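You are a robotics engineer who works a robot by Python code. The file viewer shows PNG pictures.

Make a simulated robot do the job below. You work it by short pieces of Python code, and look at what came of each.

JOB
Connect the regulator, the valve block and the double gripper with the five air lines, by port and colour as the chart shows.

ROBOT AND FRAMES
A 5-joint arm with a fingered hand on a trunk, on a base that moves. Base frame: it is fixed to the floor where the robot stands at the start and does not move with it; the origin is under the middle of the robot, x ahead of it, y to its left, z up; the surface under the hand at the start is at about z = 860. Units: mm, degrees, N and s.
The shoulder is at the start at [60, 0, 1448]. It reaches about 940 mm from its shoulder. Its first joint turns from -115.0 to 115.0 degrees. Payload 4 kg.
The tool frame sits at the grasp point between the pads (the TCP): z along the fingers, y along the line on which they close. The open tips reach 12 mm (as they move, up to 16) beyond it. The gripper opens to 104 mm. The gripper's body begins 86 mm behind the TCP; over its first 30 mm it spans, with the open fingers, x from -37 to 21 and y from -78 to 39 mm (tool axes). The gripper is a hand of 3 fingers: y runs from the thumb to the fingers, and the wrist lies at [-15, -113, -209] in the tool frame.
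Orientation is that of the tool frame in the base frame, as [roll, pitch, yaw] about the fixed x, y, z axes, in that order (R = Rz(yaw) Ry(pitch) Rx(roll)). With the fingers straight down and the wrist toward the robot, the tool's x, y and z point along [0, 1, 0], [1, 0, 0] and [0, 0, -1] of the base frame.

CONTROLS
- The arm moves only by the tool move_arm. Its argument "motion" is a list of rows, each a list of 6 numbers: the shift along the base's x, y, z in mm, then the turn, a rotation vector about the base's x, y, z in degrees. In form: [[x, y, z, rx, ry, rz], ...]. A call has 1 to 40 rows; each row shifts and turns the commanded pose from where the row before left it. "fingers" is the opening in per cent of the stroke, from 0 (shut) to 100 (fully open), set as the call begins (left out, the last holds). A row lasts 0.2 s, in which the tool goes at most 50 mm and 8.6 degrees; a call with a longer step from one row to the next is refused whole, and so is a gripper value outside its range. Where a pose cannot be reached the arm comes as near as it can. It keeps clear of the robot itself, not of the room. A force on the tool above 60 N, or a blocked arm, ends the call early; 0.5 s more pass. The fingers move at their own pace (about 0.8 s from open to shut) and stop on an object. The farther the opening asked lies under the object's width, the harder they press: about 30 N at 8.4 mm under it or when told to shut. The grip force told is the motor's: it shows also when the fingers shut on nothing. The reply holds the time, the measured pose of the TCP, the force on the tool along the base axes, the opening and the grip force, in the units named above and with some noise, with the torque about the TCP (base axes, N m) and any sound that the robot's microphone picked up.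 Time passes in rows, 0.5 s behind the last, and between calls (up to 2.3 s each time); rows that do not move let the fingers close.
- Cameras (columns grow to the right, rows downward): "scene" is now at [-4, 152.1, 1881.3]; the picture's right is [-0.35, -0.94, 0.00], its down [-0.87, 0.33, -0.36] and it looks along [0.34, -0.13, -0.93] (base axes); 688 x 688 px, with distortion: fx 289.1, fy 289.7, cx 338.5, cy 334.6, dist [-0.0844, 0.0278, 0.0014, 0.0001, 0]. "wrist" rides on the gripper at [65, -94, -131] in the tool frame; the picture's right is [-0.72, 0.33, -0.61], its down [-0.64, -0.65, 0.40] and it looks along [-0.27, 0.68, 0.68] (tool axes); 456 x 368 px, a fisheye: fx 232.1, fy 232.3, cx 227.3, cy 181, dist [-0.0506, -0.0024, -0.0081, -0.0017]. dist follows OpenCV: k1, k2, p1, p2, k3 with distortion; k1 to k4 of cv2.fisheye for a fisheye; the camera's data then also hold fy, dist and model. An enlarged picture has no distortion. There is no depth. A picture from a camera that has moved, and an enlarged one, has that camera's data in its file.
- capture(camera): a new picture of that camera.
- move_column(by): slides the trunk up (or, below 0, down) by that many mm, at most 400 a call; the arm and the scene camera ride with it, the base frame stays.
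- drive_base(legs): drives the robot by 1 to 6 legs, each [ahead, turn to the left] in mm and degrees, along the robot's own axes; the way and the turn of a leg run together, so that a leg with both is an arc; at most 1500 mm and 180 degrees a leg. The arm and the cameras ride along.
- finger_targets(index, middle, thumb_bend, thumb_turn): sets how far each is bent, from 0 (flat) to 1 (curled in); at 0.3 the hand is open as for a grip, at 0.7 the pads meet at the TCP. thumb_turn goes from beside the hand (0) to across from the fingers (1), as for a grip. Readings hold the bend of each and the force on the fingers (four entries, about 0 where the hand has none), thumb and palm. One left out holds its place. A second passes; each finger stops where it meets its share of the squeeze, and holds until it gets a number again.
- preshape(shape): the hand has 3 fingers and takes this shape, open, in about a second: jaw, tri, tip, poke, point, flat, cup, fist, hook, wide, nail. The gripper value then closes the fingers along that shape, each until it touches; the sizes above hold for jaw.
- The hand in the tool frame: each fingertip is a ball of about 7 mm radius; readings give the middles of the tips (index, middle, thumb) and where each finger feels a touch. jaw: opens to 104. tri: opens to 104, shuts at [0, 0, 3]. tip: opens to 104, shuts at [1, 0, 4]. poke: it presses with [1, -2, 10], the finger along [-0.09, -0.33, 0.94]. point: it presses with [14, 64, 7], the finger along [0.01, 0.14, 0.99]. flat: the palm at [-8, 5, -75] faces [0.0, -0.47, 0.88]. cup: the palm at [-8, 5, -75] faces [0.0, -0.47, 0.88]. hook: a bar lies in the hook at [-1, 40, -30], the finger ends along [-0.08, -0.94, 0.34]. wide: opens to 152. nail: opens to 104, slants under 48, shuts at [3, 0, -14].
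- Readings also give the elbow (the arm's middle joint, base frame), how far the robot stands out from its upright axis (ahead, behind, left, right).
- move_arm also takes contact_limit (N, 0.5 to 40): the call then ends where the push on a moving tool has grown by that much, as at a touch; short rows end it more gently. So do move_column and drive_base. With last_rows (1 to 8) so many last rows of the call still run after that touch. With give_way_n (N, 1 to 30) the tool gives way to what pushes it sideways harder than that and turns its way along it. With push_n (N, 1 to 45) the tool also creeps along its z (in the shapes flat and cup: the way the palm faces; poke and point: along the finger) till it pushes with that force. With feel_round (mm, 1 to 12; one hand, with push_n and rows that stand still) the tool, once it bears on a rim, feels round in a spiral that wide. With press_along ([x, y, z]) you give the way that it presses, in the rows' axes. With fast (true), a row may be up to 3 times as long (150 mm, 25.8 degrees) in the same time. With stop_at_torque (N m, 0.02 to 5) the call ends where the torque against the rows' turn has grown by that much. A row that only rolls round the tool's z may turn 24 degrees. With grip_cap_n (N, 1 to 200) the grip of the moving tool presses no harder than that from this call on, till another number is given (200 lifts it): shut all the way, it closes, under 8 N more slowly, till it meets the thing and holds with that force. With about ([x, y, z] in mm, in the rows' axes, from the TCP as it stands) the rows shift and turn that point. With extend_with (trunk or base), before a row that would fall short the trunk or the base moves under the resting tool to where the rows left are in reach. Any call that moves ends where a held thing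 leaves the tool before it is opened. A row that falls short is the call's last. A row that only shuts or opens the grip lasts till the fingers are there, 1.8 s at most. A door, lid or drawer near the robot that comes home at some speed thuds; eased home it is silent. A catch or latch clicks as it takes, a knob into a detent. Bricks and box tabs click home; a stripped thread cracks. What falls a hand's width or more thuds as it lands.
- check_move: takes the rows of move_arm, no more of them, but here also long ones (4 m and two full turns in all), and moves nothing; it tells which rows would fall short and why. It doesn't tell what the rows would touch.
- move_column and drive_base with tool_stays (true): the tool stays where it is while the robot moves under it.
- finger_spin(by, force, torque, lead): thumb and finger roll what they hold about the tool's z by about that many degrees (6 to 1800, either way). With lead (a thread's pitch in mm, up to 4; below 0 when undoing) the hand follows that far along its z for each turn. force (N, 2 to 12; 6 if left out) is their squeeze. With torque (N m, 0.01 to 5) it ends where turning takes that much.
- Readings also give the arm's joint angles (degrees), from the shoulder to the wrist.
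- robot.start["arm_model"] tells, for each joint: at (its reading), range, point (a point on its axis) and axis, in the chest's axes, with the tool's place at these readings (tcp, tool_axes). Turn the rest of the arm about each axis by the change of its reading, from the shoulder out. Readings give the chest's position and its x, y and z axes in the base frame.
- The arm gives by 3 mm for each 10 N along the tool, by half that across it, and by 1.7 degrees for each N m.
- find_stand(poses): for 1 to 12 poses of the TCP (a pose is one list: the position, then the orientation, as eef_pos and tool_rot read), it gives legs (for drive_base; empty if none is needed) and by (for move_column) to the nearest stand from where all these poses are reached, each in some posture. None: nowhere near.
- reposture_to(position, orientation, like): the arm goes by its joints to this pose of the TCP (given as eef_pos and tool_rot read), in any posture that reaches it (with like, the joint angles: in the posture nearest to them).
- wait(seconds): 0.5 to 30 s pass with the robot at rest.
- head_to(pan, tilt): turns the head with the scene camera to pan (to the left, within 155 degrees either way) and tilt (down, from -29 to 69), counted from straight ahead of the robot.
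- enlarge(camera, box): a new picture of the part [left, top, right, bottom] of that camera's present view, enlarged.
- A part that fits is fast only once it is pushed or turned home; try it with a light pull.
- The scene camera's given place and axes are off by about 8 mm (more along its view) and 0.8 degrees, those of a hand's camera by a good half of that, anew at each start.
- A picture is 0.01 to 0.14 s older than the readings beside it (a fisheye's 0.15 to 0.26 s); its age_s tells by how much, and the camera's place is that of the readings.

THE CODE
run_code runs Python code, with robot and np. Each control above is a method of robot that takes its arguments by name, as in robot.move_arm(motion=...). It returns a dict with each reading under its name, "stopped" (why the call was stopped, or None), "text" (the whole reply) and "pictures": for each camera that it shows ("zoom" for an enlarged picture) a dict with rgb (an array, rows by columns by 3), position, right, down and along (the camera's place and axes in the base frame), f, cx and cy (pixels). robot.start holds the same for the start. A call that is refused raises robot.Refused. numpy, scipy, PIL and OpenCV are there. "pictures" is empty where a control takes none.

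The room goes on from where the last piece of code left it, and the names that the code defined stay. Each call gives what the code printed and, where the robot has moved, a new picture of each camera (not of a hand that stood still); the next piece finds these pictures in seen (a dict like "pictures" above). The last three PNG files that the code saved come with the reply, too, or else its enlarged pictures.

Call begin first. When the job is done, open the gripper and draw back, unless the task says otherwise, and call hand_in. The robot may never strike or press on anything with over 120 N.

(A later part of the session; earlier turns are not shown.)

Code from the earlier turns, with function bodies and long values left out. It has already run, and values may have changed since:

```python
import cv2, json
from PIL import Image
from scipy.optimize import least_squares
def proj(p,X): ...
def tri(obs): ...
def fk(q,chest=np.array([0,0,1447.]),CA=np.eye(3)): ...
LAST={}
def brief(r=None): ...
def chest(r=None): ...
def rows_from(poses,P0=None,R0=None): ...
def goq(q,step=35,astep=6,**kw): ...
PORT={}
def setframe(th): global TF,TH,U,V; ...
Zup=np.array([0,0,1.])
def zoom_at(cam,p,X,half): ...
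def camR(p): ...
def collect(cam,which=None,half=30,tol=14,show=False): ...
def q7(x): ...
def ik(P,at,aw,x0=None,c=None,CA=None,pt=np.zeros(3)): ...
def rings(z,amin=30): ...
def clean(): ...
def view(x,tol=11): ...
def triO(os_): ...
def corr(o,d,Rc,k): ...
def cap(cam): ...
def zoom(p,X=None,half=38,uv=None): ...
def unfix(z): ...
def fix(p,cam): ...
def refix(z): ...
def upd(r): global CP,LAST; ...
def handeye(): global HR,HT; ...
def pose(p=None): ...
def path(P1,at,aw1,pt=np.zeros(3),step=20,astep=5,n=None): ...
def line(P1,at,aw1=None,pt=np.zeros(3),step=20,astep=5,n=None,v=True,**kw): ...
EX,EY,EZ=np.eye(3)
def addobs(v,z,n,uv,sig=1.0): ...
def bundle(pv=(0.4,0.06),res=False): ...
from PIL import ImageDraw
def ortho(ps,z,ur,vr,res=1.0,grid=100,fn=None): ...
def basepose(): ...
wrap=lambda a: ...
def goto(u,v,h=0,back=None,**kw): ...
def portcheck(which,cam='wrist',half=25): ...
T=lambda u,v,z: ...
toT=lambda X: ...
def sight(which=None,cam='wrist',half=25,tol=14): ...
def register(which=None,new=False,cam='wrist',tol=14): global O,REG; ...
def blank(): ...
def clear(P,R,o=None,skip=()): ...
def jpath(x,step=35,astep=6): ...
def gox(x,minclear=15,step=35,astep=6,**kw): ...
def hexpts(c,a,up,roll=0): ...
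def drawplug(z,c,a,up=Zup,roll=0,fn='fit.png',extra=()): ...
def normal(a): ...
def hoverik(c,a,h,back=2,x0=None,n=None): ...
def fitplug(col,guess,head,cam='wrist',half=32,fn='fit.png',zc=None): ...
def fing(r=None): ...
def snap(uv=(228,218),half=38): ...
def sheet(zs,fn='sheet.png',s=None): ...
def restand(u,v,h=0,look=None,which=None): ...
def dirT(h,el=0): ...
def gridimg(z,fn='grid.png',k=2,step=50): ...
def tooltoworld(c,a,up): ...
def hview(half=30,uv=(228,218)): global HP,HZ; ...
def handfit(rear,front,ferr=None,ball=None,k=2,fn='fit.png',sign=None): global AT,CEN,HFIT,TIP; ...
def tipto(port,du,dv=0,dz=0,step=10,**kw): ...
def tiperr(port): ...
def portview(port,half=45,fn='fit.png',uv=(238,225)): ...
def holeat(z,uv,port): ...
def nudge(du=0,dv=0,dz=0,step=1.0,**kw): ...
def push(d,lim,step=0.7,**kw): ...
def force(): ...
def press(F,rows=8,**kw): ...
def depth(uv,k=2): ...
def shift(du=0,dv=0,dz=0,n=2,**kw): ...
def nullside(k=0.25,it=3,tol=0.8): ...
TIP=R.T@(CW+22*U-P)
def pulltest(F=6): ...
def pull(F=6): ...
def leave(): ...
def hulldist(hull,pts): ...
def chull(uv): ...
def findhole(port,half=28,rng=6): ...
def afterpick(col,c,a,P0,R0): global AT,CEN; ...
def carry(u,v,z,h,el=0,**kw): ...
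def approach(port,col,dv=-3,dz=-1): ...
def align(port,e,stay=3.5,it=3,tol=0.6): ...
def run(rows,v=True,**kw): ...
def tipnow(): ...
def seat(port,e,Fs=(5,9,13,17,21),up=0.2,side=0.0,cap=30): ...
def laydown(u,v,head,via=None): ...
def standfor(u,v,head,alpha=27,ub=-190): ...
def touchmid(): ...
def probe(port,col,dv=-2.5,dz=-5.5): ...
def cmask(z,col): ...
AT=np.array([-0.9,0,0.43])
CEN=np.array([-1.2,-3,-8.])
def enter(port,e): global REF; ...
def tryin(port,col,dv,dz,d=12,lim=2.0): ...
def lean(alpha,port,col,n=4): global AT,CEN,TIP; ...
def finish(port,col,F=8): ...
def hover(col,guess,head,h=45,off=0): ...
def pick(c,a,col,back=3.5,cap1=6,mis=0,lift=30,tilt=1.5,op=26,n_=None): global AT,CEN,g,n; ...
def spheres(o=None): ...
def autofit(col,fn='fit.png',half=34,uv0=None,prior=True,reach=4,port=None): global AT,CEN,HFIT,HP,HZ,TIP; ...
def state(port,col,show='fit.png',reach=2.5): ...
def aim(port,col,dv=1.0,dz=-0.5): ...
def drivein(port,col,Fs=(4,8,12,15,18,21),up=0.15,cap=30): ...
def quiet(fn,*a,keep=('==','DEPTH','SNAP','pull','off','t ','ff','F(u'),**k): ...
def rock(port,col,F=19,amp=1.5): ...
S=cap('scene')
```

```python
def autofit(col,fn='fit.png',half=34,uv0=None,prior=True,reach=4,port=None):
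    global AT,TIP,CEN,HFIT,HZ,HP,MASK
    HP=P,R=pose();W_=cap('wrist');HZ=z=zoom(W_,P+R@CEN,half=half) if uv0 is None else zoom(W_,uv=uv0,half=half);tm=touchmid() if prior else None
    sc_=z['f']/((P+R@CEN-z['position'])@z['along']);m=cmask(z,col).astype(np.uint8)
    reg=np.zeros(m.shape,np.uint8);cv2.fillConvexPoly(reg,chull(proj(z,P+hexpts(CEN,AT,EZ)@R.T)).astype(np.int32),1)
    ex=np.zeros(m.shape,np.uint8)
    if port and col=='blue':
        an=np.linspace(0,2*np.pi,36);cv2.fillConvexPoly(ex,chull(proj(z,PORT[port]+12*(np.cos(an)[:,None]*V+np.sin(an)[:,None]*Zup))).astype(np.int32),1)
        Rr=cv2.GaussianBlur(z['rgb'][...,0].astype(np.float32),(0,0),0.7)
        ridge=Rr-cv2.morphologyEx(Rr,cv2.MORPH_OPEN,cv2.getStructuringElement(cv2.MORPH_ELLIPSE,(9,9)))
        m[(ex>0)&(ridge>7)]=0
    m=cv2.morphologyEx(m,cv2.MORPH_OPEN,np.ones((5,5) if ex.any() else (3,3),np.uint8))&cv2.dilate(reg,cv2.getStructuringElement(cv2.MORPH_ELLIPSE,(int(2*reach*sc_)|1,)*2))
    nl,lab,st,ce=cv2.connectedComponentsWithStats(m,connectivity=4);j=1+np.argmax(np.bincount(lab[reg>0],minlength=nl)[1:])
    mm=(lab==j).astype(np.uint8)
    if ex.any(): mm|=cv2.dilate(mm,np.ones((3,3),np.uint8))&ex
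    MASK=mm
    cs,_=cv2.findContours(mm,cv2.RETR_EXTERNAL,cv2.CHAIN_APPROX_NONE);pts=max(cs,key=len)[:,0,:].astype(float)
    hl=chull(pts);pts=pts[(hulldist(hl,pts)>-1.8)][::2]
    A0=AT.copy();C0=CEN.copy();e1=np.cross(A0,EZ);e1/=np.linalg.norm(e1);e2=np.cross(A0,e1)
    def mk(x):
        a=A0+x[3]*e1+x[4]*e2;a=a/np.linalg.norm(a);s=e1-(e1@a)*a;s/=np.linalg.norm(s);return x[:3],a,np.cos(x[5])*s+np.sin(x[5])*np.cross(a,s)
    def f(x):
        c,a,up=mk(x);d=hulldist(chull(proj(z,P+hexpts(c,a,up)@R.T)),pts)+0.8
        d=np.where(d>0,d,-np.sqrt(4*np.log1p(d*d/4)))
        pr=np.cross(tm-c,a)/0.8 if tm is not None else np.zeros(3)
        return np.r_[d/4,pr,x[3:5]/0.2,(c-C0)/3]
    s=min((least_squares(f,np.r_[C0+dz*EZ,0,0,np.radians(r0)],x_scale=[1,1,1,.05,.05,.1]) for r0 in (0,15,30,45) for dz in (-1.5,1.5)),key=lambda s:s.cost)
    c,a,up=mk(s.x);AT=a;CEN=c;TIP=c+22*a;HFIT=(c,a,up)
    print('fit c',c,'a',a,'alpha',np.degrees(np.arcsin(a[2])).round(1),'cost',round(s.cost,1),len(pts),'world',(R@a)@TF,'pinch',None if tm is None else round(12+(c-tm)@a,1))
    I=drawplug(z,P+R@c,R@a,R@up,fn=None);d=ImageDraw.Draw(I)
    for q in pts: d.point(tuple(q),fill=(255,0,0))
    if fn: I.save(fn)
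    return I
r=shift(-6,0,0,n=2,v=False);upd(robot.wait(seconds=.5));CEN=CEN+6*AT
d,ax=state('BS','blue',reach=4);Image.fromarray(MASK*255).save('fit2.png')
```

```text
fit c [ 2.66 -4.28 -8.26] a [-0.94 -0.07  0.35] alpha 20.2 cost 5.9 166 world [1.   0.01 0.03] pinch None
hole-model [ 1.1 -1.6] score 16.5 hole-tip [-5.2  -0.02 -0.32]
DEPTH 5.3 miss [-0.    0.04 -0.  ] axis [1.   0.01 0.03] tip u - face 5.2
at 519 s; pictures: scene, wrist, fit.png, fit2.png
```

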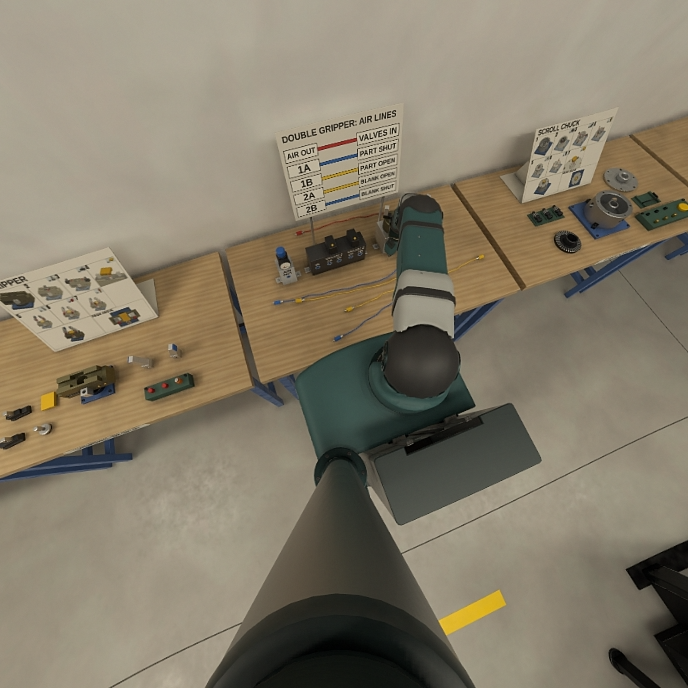

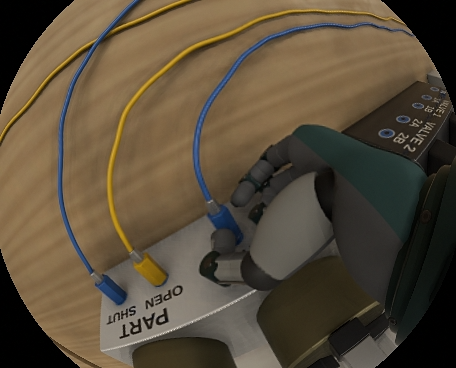

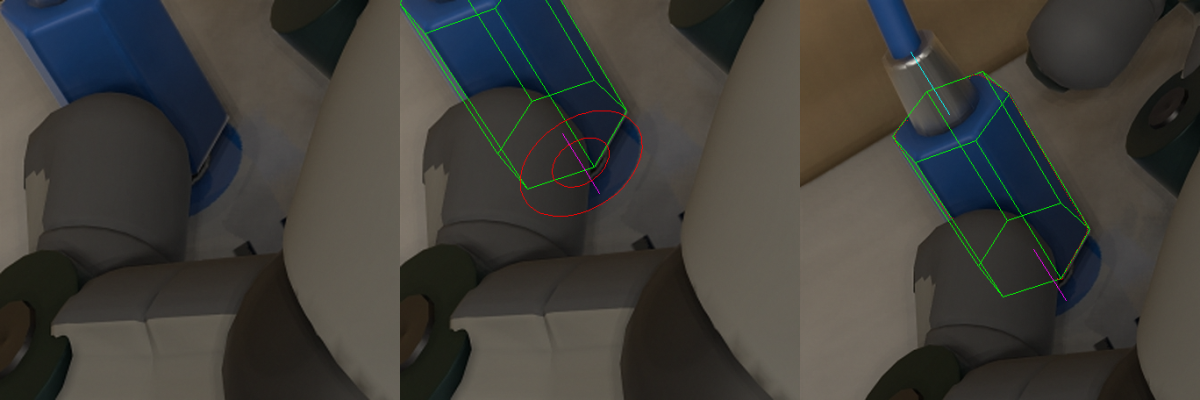

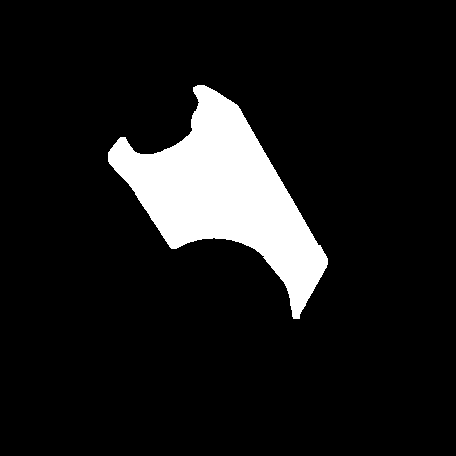

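```python
def regrip(port,dep,alpha=30,back=4,dz=-2.0,dv=0.5):
    global AT,TIP,CEN
    sg=np.sign(AT[0]);al=np.radians(alpha);A2=np.array([sg*np.cos(al),0,np.sin(al)])
    cw=PORT[port]+(dep-22)*U+dz*Zup+dv*V
    line(cw-back*U,A2,U,pt=np.array([2.5,-2,-12.5]),astep=2,v=False,contact_limit=5)
    run([[0]*6]*8,fingers=0,grip_cap_n=8,v=False);fing();force()
    P,R=pose();AT=A2.copy();CEN=touchmid()+back*AT;TIP=CEN+22*AT
regrip('BS',5.5)
r=shift(0,0,2.5,n=2,v=False);force()
d,ax=state('BS','blue',reach=4)
z=hview(30,(229,221))
```

```text
ff [6.7, 0.1, 0.0, 0.1, 8.0, 0.0] tips [[3.7, 10.3, -13.8], [-8.9, -2.8, -58.9], [2.6, -13.8, -16.0]] touch [[2.9, 6.2, -14.9], None, [3.3, -8.2, -12.9]] bend [0.74, 1.0, 0.5, 1.0]
F(u,v,z) [1.1  0.12 1.15] ff [6.5, 0.0, 0.0, 0.0, 8.1, 0.0]
F(u,v,z) [ 1.86  0.46 -1.48] ff [7.3, 0.1, 0.0, 0.0, 6.8, 0.0]
fit c [ -1.15  -0.72 -11.25] a [-0.87  0.02  0.49] alpha 29.2 cost 2.4 134 world [ 1.    0.02 -0.01] pinch 16.7
hole-model [ 1.3 -1.1] score 12.6 hole-tip [-5.97 -0.18  0.14]
DEPTH 5.9 miss [ 0.   -0.05  0.  ] axis [ 1.    0.02 -0.01] tip u - face 6.0
at 526 s; pictures: scene, wrist, fit.png, grid.png
```

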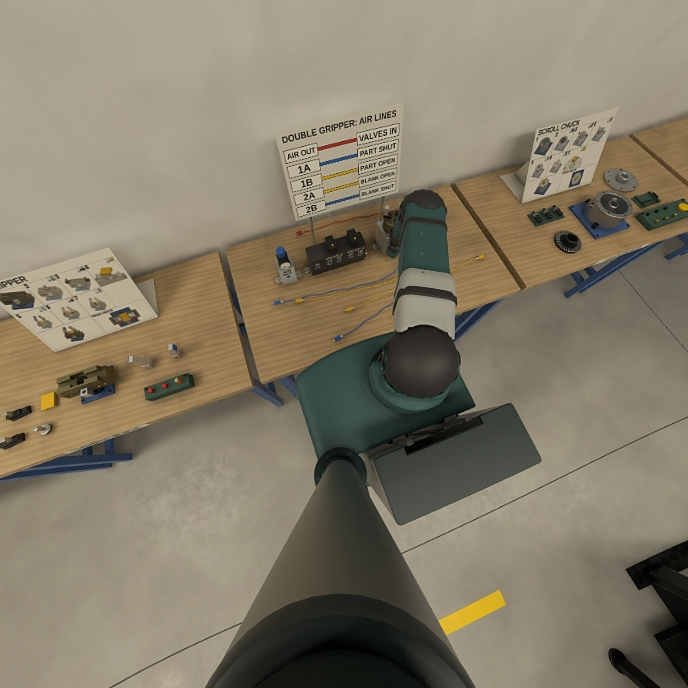

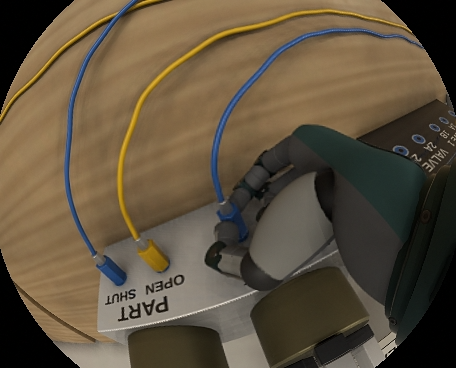

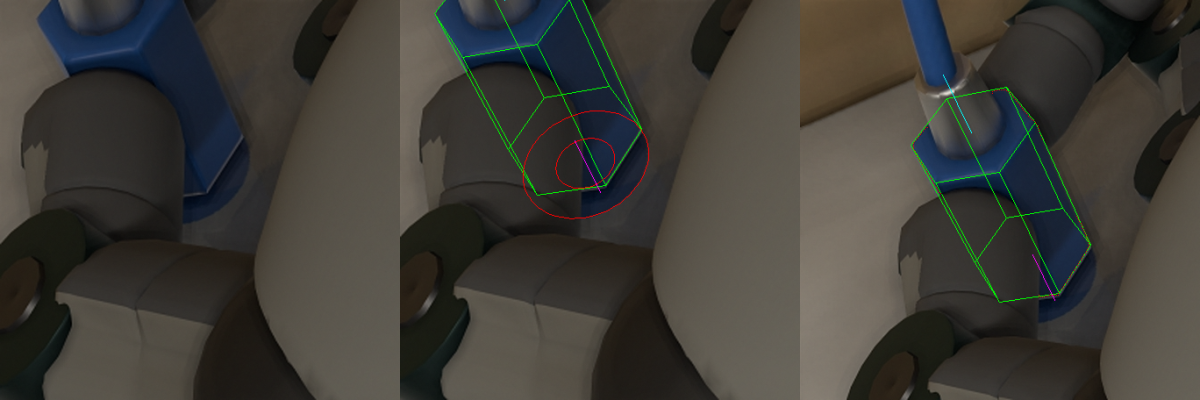

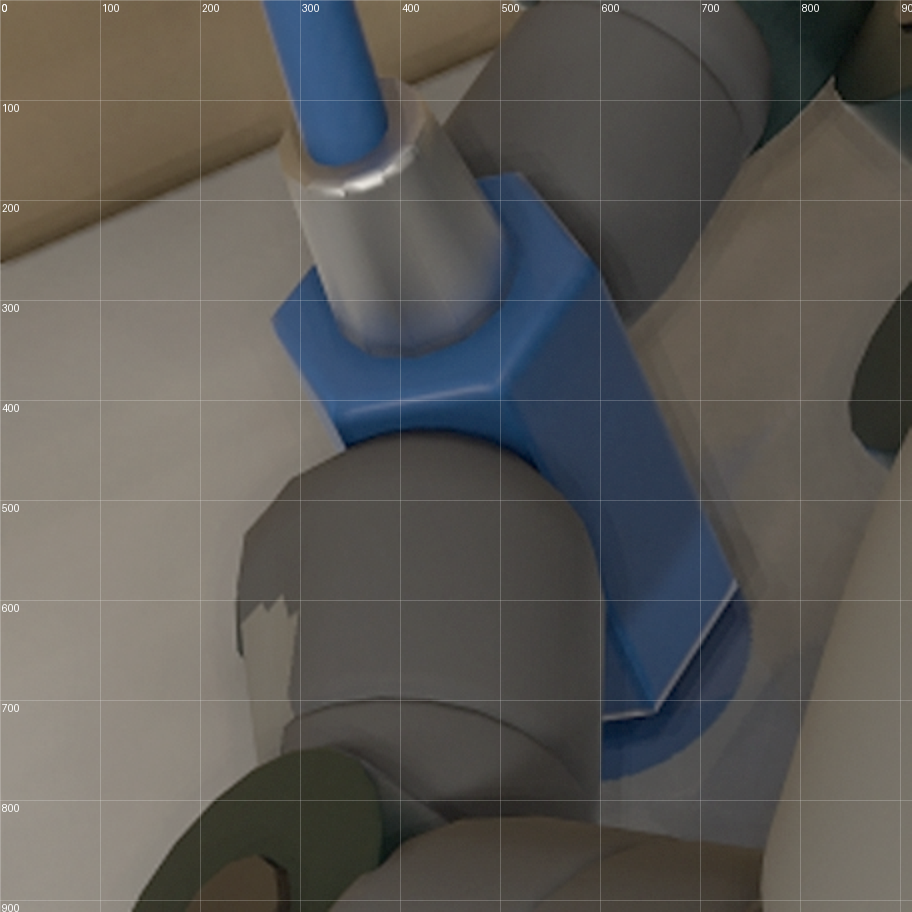

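```python
PN=np.array([3.1,-1,-13.9])
handfit({0:(272,320),1:(333,420),2:(503,390),3:(597,265),4:(520,173)},{2:(655,711),3:(738,587)},ferr=(355,135),fn=None)
def home(port,col,Fs=(8,13,17,21),bias=0.25):
    R=pose()[1];d_=U-bias*R[:,1]+0.1*Zup;d_/=np.linalg.norm(d_)
    for F in Fs:
        r=run([[0]*6]*7,push_n=F,press_along=d_.tolist(),grip_cap_n=min(30,2.2*F+8),v=False)
        print('== F',F,'f',np.array(r['contact_force'])@TF,'tip',tipnow(),'ff',r['finger forces'][:5])
        if 'snap' in r['text']: print('SNAP');return True
        if r['finger forces'][1]>7 or r['stopped']: break
    hview(30,(229,221));return False
done=home('BS','blue')
if done: quiet(finish,'BS','blue')
```

```text
centre [ -0.9  -1.3 -11.8] axis [-0.87  0.01  0.49] tip [-20.08  -1.04  -1.01] res [-0.2  0.3  0.9 -0.6 -0.5  0.4 -1.1 -0.8  1.  -0.2  0.2  0.4 -0.5 -0.2  0.1  0.5 -0.7 -0.  -0. ] sd [0.43 0.58 0.72] [0.54 0.49]
world axis [1.   0.02 0.  ] tip T [ 462.99 -248.57  910.44]
== F 8 f [-6.37 -0.5  -4.5 ] tip [ 464.88 -249.31  910.53] ff [24.6, 0.1, 0.0, 0.0, 23.6]
t 529.3 T [ 452.28 -256.74  904.29] F [-9.63  0.83 -7.1 ] open 7.6 grip 30.3  heard: snap
== F 13 f [-9.63  0.83 -7.1 ] tip [ 469.28 -248.54  910.85] ff [28.9, 0.1, 0.0, 0.0, 27.4]
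SNAP
DEPTH 8.1 miss [-0.   -0.16  0.  ] axis [ 1.   -0.01  0.03] tip u - face 10.8
F(u,v,z) [ 0.    2.94 -5.61] ff [30.1, 0.0, 0.0, 0.1, 28.0, 0.0]
F(u,v,z) [-2.16  0.91 -3.64] ff [29.4, 0.0, 0.0, 0.0, 28.5, 0.1]
F(u,v,z) [-3.46  0.03 -3.66] ff [28.9, 0.0, 0.1, 0.0, 28.4, 0.1]
pull [ 8.54  1.55 -3.3 ] [25.7, 0.1, 0.0, 0.1, 26.7]
DEPTH 8.6 miss [-0.02  0.34 -0.03] axis [1.   0.06 0.02] tip u - face 9.6
DEPTH 8.2 miss [ 0.01 -0.11  0.01] axis [1.   0.05 0.03] tip u - face 9.4
at 542 s; pictures: scene, wrist, fit.png
```

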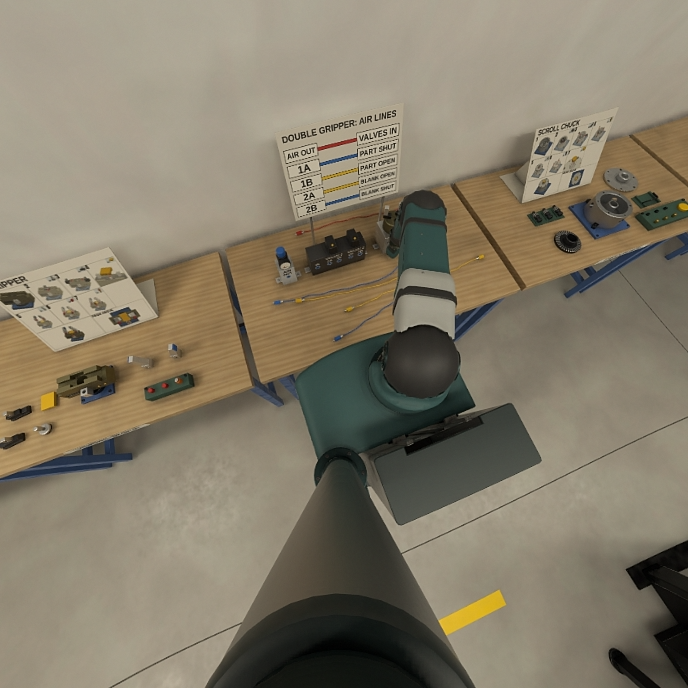

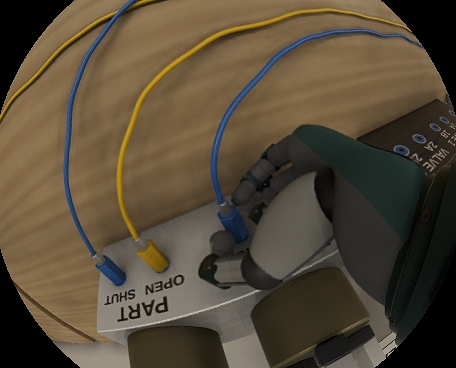

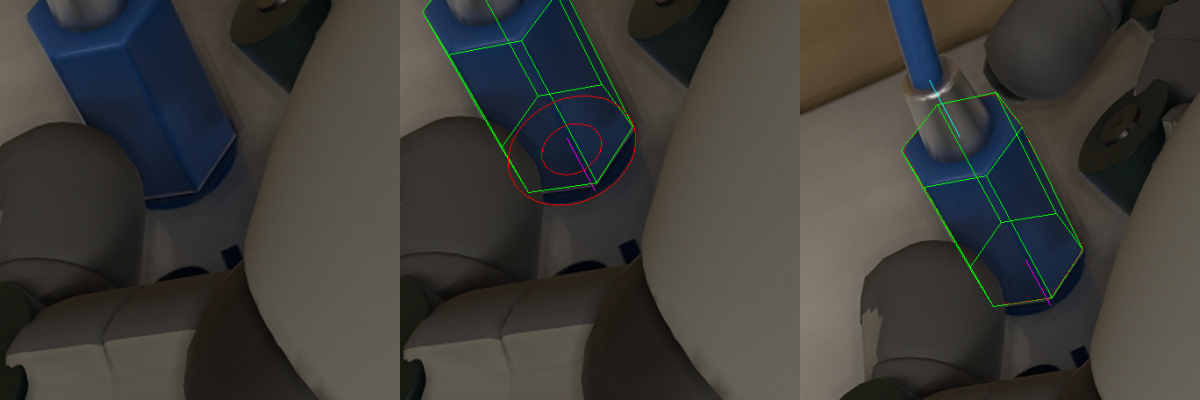

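```python
leave()
gox([60,55,135,-50,0],v=False)
def topmap(fn='top.png',z=866,ur=(80,740),vr=(-680,460),half=62):
    S=cap('scene');zs=[zoom(S,T(u,v,865),half=half) for u in (550,280) for v in (-520,-260,0,260)]
    return ortho([S]+zs,z,ur,vr,1.0,fn=fn)
I=topmap()
```

```text
t 545.4 T [ 379.   -227.42  992.12] F [ 0.92 -0.05 -0.6 ] open 28.2 grip 0.0
at 552 s; pictures: scene, wrist, top.png
```

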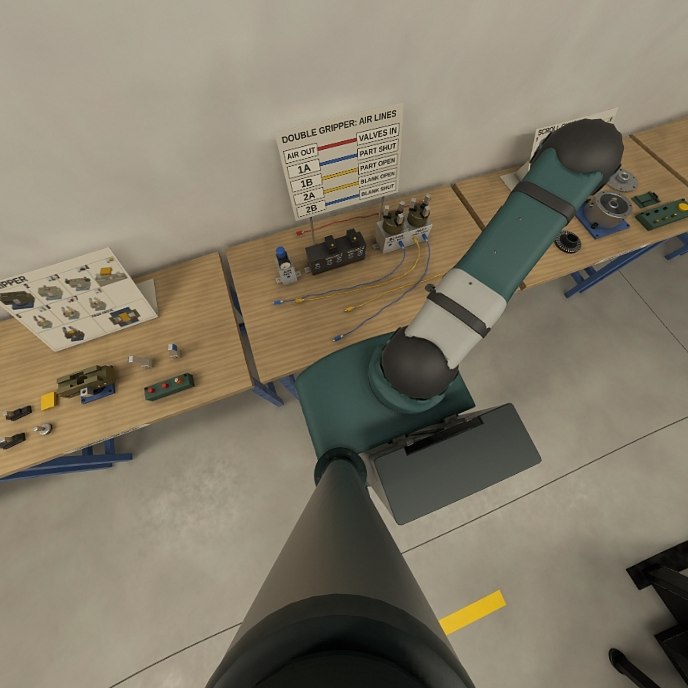

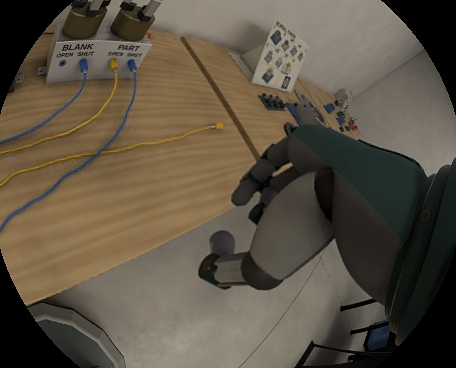

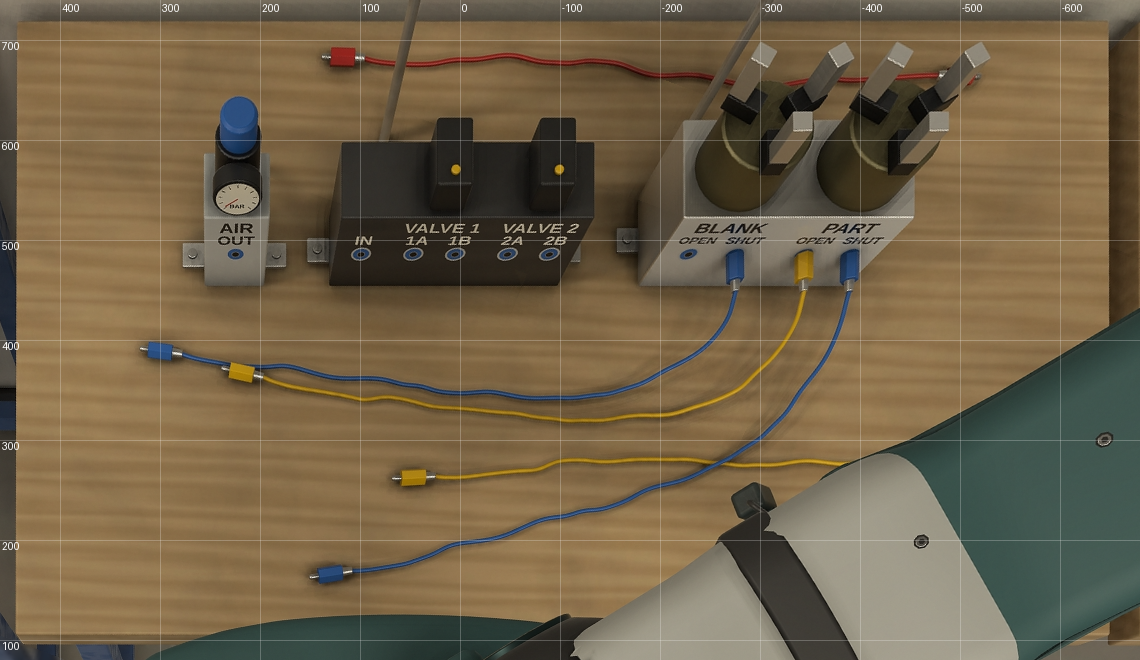

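```python
restand(-195,-320,look=[-8,66,120,-42,0],which=['IN','1A','1B','2A','2B','BO'])
c,a=hover('yellow',(294,-570),-88)
```

```text
[[0, 87.30878470990376], [-415.8605337851886, 0], [0, -86.7402177685891]]
t 564.0 P [302.7, -286.0, 1008.1] rot [-175.9, 0.0, 97.5] F [-0.1, 0.6, -0.6] open 28.2 grip 0.0 q [10.0, 62.0, 135.1, -50.0, -0.2]  
base [-191.  -324.1    1.7]
before [('IN', [-0.7, 0.5]), ('1A', [-0.7, 0.4]), ('1B', [-0.6, 0.4]), ('2A', [-0.7, 0.4]), ('2B', [-0.7, 0.4]), ('BO', [-1.1, 0.4])]
shift [ 0.52 -0.39  0.03] res [0.3  0.18 0.24 0.12 0.06 0.66]
yellow u,v,head [ 298.12 -566.    -87.74] rms 0.19
alpha 27.4 clear (181.1, 'grip', 7)
at 569 s; pictures: scene, wrist, fit.png
```

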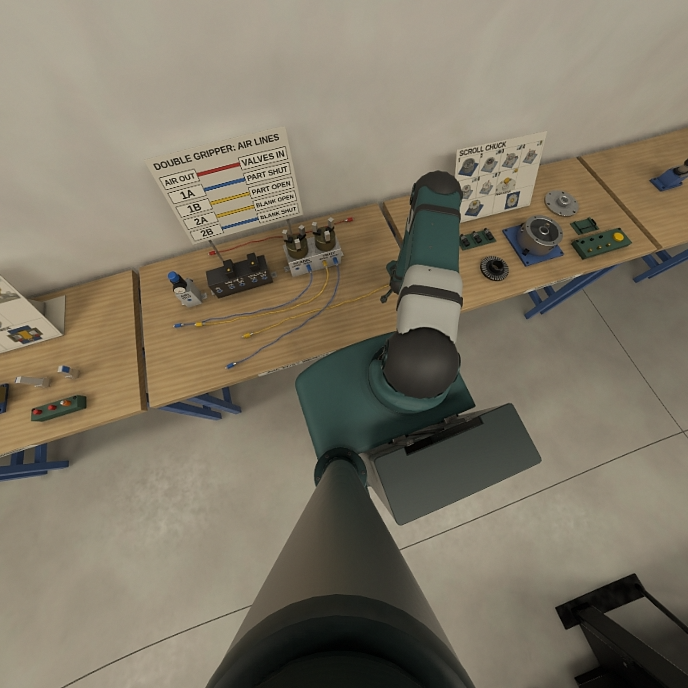

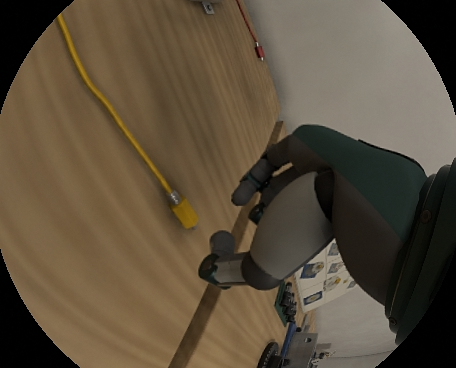

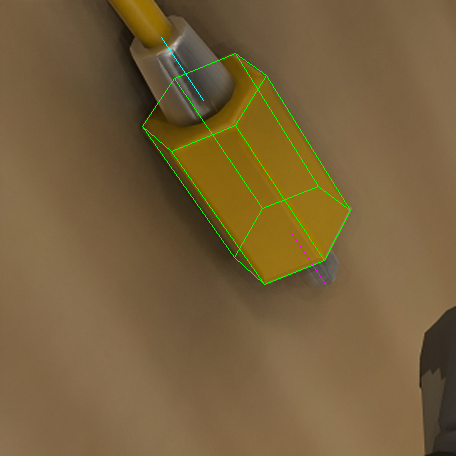

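```python
ok=pick(c,a,'yellow',tilt=1)
if ok:
    carry(325,-500,925,-60);carry(360,-400,945,-25);fing()
    autofit('yellow',fn='fit.png')
```

```text
ff [0.7, 0.0, 0.0, 0.0, 2.4, 0.0] tips [[2.1, 21.6, -13.7], [-8.9, -4.4, -48.3], [1.7, -22.7, -15.0]] touch [[6.6, 16.8, -5.5], None, [6.9, -18.2, -8.3]] bend [0.71, 0.93, 0.5, 1.0]
err [-1.04  0.52  1.47] axis [-0.89  0.    0.47]
   ff [7.3, 0.1, 0.0, 0.0, 5.4, 0.0] tips [[2.8, 12.2, -13.5], [-9.0, -3.6, -57.5], [1.8, -14.3, -15.1]] touch [[5.1, 7.4, -10.9], None, [3.8, -8.8, -13.7]] bend [0.74, 1.0, 0.5, 1.0]
   ff [2.7, 0.0, 0.0, 0.1, 2.4, 0.0] tips [[2.8, 12.2, -13.5], [-9.8, -4.3, -54.4], [3.0, -14.5, -15.2]] touch [[4.3, 6.9, -12.7], None, [3.9, -9.1, -13.3]] bend [0.74, 0.98, 0.5, 1.0]
fit c [ -0.41  -1.51 -11.06] a [-0.9  -0.01  0.45] alpha 26.5 cost 2.6 181 world [ 0.02 -1.    0.02] pinch 16.9
   ff [2.4, 0.0, 0.0, 0.0, 2.1, 0.1] tips [[2.8, 12.2, -13.5], [-9.8, -4.3, -54.4], [3.0, -14.5, -15.2]] touch [[3.8, 6.9, -12.8], None, [3.6, -8.7, -13.6]] bend [0.74, 0.98, 0.5, 1.0]
fit c [ -0.29  -1.72 -11.26] a [-0.92 -0.    0.38] alpha 22.3 cost 3.6 178 world [ 0.93 -0.37  0.06] pinch 16.4
at 582 s; pictures: scene, wrist, fit2.png, fit.png
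```

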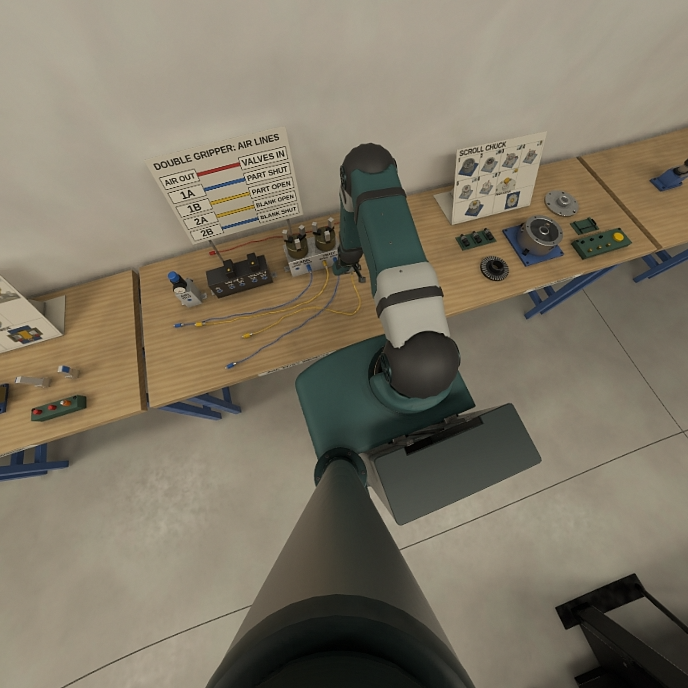

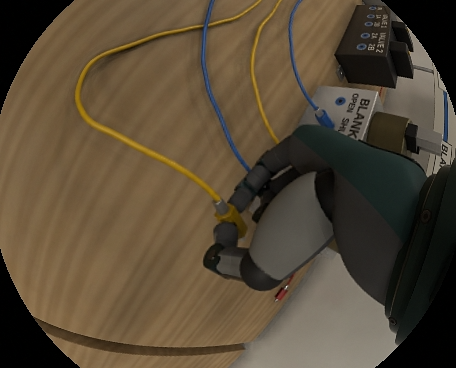

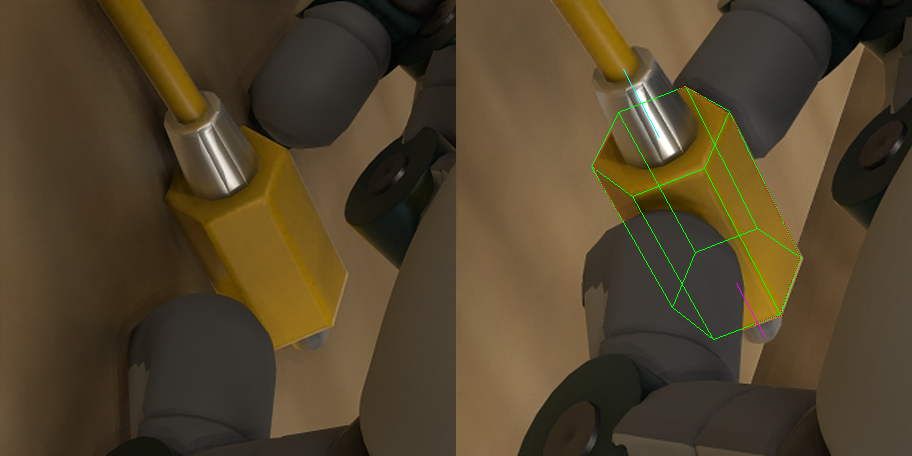

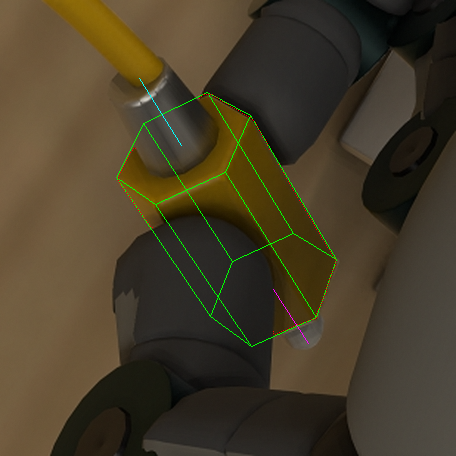

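```python
carry(370,-310,955,0);carry(378,-210,945,3);carry(388,-206,917,0);fing()
d,ax=aim('BO','yellow')
```

```text
ff [2.3, 0.0, 0.0, 0.1, 2.1, 0.0] tips [[2.8, 12.2, -13.5], [-9.8, -4.3, -54.4], [3.0, -14.5, -15.2]] touch [[4.1, 5.2, -12.7], None, [3.9, -8.9, -12.1]] bend [0.74, 0.98, 0.5, 1.0]
seated q [-12.52  86.72  67.05   8.07 -89.04] 0.01 clear (2.5, 'grip', 4) y axis [-0.    0.82 -0.57]
fit c [  0.16  -2.15 -11.74] a [-0.91  0.04  0.41] alpha 24.1 cost 3.1 183 world [ 1.    0.02 -0.05] pinch 15.8
fit c [ -0.16  -1.71 -11.15] a [-0.92  0.02  0.4 ] alpha 23.4 cost 3.2 180 world [ 1.   -0.01  0.02] pinch 16.4
hole-model [ 1.  -0.4] score 33.6 hole-tip [ 3.08  1.68 -0.55]
t 595.0 T [ 444.18 -208.16  899.8 ] F [-0.8  -1.75 -0.4 ] open 11.0 grip 3.4 STOP stopped in row 13: the force on the tool changed by as much as was ask
F(u,v,z) [-1.06 -1.44 -0.16] ff [3.1, 0.1, 0.0, 0.0, 4.7, 0.0]
fit c [ 2.12 -1.25 -9.67] a [-0.95 -0.    0.32] alpha 18.9 cost 7.1 176 world [0.99 0.02 0.1 ] pinch 11.0
hole-model [1.3 0.1] score 32.4 hole-tip [-2.61 -0.12  1.79]
DEPTH 0.6 miss [-0.01  0.33  0.07] axis [0.99 0.02 0.1 ] tip u - face 2.6
at 596 s; pictures: scene, wrist, fit.png
```

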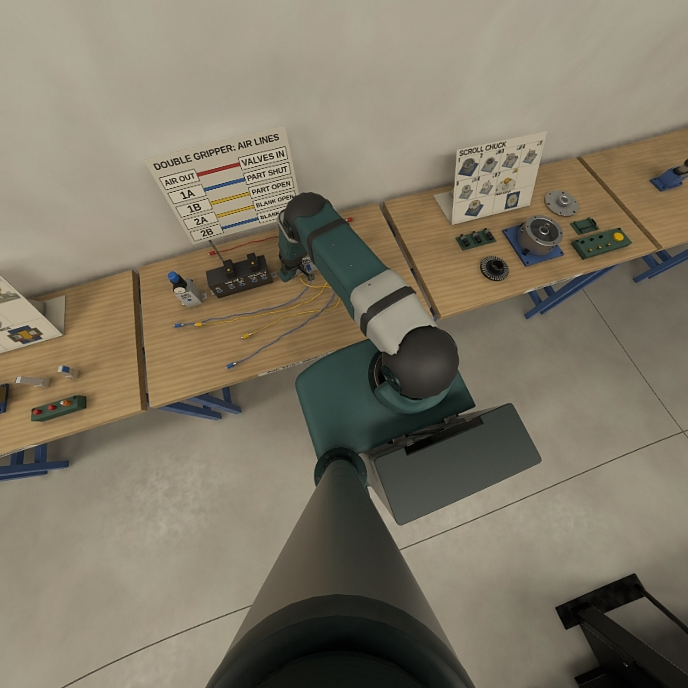

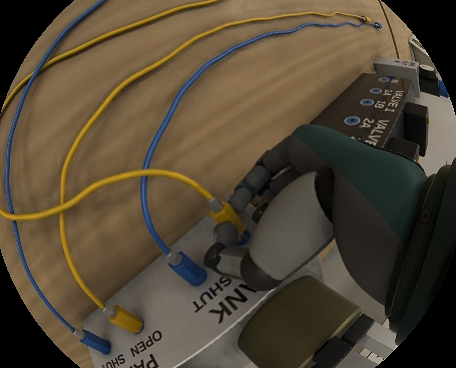

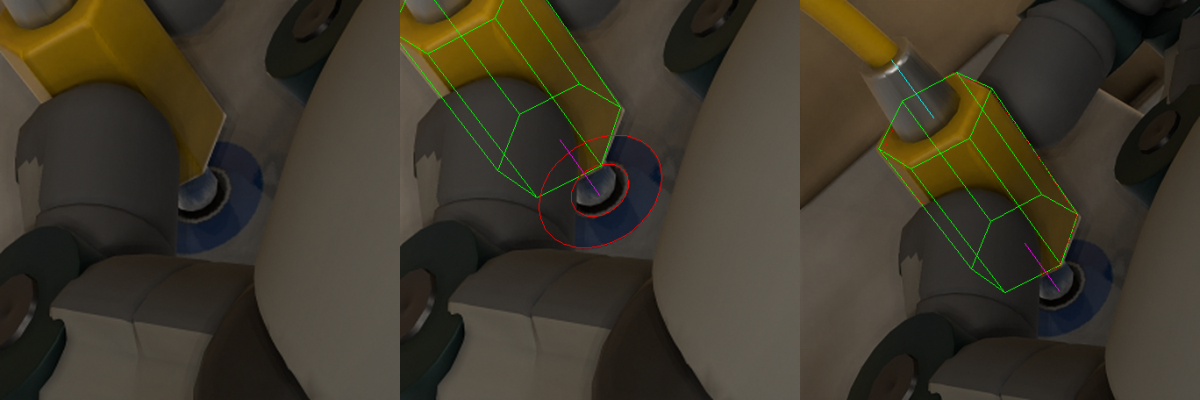

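```python
def drivein(port,col,Fs=(4,7,10,13,16,19),bias=0.2,stop=None):
    for F in Fs:
        R=pose()[1];d_=U-bias*R[:,1]+0.1*Zup;d_/=np.linalg.norm(d_)
        r=run([[0]*6]*6,push_n=F,press_along=d_.tolist(),grip_cap_n=min(30,2.2*F+7),v=False)
        f=np.array(r['contact_force'])@TF;print('== F',F,'f',f,'ff',r['finger forces'][:5])
        if 'snap' in r['text']: print('SNAP');return True
        d,ax=state(port,col)
        if r['finger forces'][1]>6 or r['stopped'] or (stop and d>stop): return False
        if np.hypot(ax[1],ax[2])>0.17 or (F>=7 and d<1.5): print('off axis');return False
        r=shift(0,np.clip(16*ax[1],-1.5,1.5),np.clip(16*ax[2],-1.5,1.5),n=1,v=False)
        if 'snap' in r['text']: print('SNAP');return True
    return False
r=shift(0,0.3,2.0,n=2,v=False,grip_cap_n=12)
done=quiet(drivein,'BO','yellow')
if done: quiet(finish,'BO','yellow')
```

```text
== F 4 f [-2.79  0.06 -3.9 ] ff [16.4, 0.0, 0.0, 0.0, 13.8]
DEPTH 1.9 miss [-0.02  0.56  0.11] axis [1.   0.03 0.07] tip u - face 1.7
== F 7 f [-5.97 -0.92 -4.6 ] ff [23.2, 0.1, 0.1, 0.0, 21.3]
DEPTH 3.6 miss [-0.03  0.64  0.13] axis [1.   0.04 0.  ] tip u - face 2.6
== F 10 f [-9.29  1.67 -6.6 ] ff [31.3, 0.2, 0.1, 0.0, 25.9]
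DEPTH 4.7 miss [0.   0.3  0.07] axis [ 1.   -0.    0.01] tip u - face 5.2
== F 13 f [-11.    -0.34  -7.2 ] ff [30.4, 0.0, 0.0, 0.1, 27.5]
DEPTH 5.5 miss [-0.    0.43  0.1 ] axis [ 1.    0.01 -0.01] tip u - face 5.4
t 605.6 T [ 453.77 -208.41  901.52] F [-15.51   2.48  -8.6 ] open 7.4 grip 30.6  heard: snap
== F 16 f [-15.51   2.48  -8.6 ] ff [31.7, 4.9, 0.1, 0.0, 27.4]
SNAP
DEPTH 8.7 miss [-0.01  0.46  0.1 ] axis [ 1.    0.03 -0.01] tip u - face 10.5
F(u,v,z) [ 1.93 -1.37 -5.86] ff [27.7, 0.2, 0.0, 0.0, 28.5, 0.1]
F(u,v,z) [ 1.36  1.28 -3.99] ff [28.4, 0.2, 0.1, 0.1, 27.2, 0.0]
F(u,v,z) [-1.79 -1.72 -0.57] ff [27.2, 0.1, 0.0, 0.1, 25.8, 0.1]
pull [ 8.81 -0.81 -4.2 ] [29.3, 0.1, 0.0, 0.0, 27.8]
DEPTH 8.4 miss [-0.08  1.01  0.17] axis [1.   0.08 0.04] tip u - face 7.3
DEPTH 8.0 miss [-0.04  0.65  0.11] axis [1.   0.06 0.05] tip u - face 7.6
at 619 s; pictures: scene, wrist, fit.png
```

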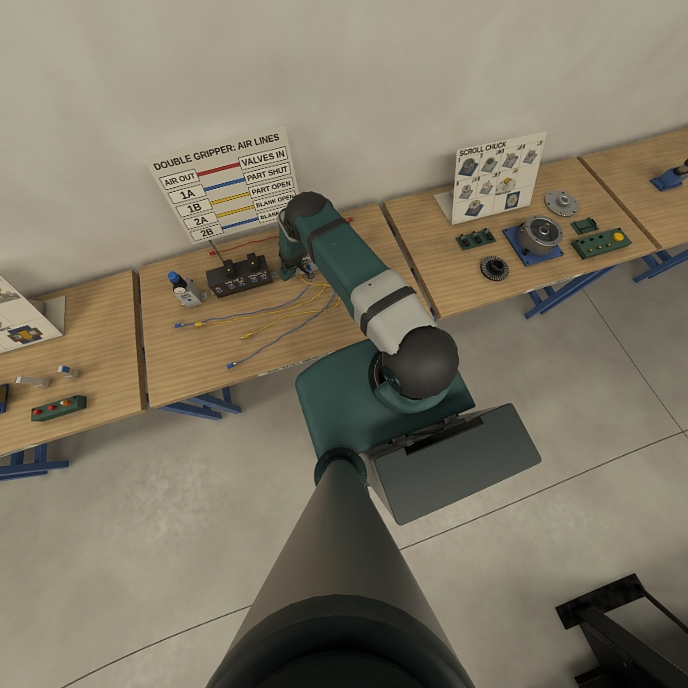

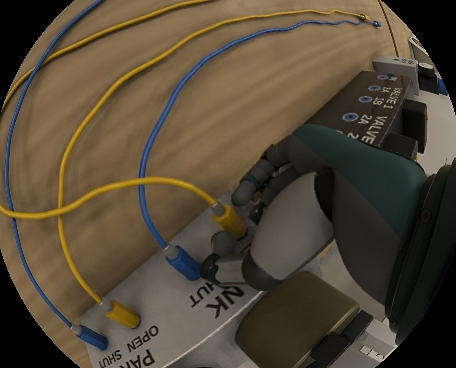

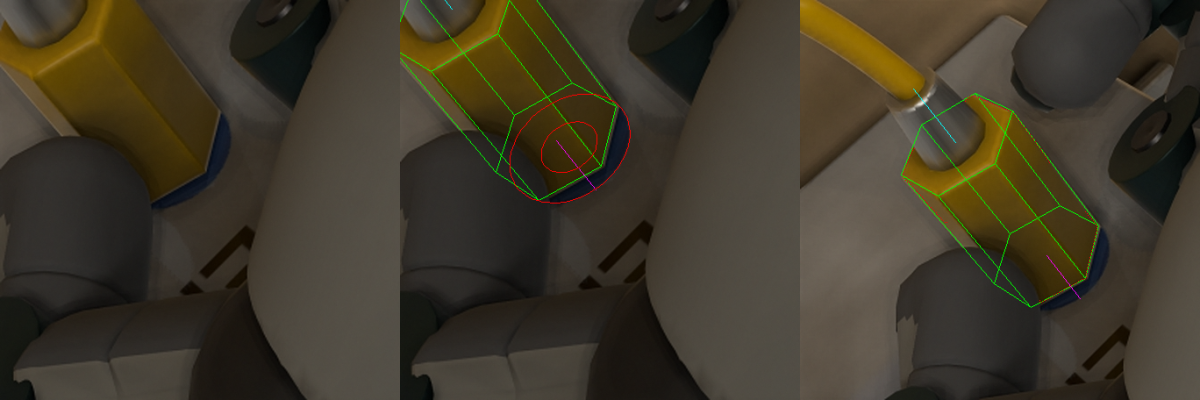

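```python
leave()
XT2=[0,66,115,-35,0]
print(toT(fk(q7(XT2),*chest())[0]))
gox(XT2,v=False)
r=goto(-175,395,-90)
rows,ps=jpath([-88,66,115,-35,0]);print(robot.check_move(motion=rows.tolist())['text'])
```

```text
t 622.2 T [ 383.94 -187.12 1002.97] F [ 0.1  -0.03  0.2 ] open 26.5 grip 0.1 
[ 326.46 -292.45  980.69]
[[0, -93.07005384828457], [-718.8341467355725, 0], [0, 1.3218151171248564]]
t 638.3 P [-117.2, -202.6, 982.1] rot [-177.0, 0.0, 13.6] F [0.2, 0.4, -0.2] open 26.5 grip 0.1 q [0.1, 66.0, 115.2, -35.3, 0.0] STOP: stopped in leg 2: the robot was blocked (the scanner: something stands in the base's way); the commanded pose is now the measured one
base [-166.1  356.3  -91.9]
every row is in reach
fingertips at the last pose, as now bent (base frame): [[226.0, 354.0, 994.0], [206.0, 338.0, 1030.0], [185.0, 345.0, 998.0]]
at 638 s; pictures: scene, wrist
```

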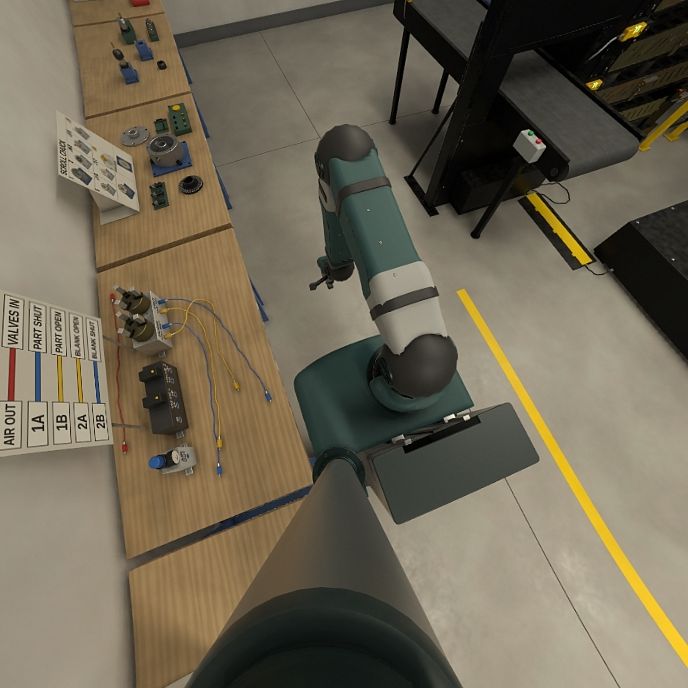

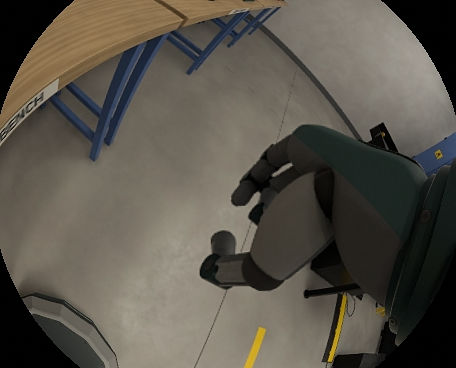

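```python
r=upd(robot.drive_base(legs=[[0,-10],[220,0],[0,11.9]]));print(r['stopped'],np.round(basepose(),1))
def along(v,u=-210):
    """straight drive along the table, facing right"""
    u0,v0,h0=basepose();d=v0-v;legs=[]
    want=np.degrees(np.arctan2(-abs(d),np.sign(d)*np.clip(u-u0,-0.08*abs(d),0.08*abs(d)))) if abs(d)>100 else h0
    if abs(want-h0)>1.5: legs.append([0,float(want-h0)])
    legs.append([float(d),0]);r=upd(robot.drive_base(legs=legs));print('base',np.round(basepose(),1),r['stopped'] or '');return r
r=along(400)
r=gox([-88,66,115,-35,0])
upd(robot.wait(seconds=.5));register(['AIR','IN','1A','1B','2A','2B'],new=True,tol=22);blank()
```

```text
None [-212.1  140.3  -89.9]
base [-212.2  399.4  -89.6] 
t 649.1 T [246.88 343.27 984.09] F [ 0.22  0.04 -0.5 ] open 26.5 grip 0.0  stops so far: 1
before []
numpy/_core/fromnumeric.py:3860: RuntimeWarning: Mean of empty slice.
  return _methods._mean(a, axis=axis, dtype=dtype,
numpy/_core/_methods.py:144: RuntimeWarning: invalid value encountered in scalar divide
  ret = ret.dtype.type(ret / rcount)
Traceback (most recent call last):
  File "code104", line 11, in <module>
    upd(robot.wait(seconds=.5));register(['AIR','IN','1A','1B','2A','2B'],new=True,tol=22);blank()
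                                ~~~~~~~~^^^^^^^^^^^^^^^^^^^^^^^^^^^^^^^^^^^^^^^^^^^^^^^^^^
  File "code25", line 26, in register
    s=least_squares(f,np.zeros(3),loss='soft_l1',f_scale=2);x=s.x
  File "code25", line 24, in f
    Q=Ro.from_rotvec([0,0,np.radians(x[2])]);X=Q.apply(pts-c0)+c0+[x[0],x[1],0]
                                                       ~~~^~~
ValueError: operands could not be broadcast together with shapes (0,) (3,)
at 650 s; pictures: scene, wrist, 1627_zoom.png, 1628_zoom.png, 1629_zoom.png
```

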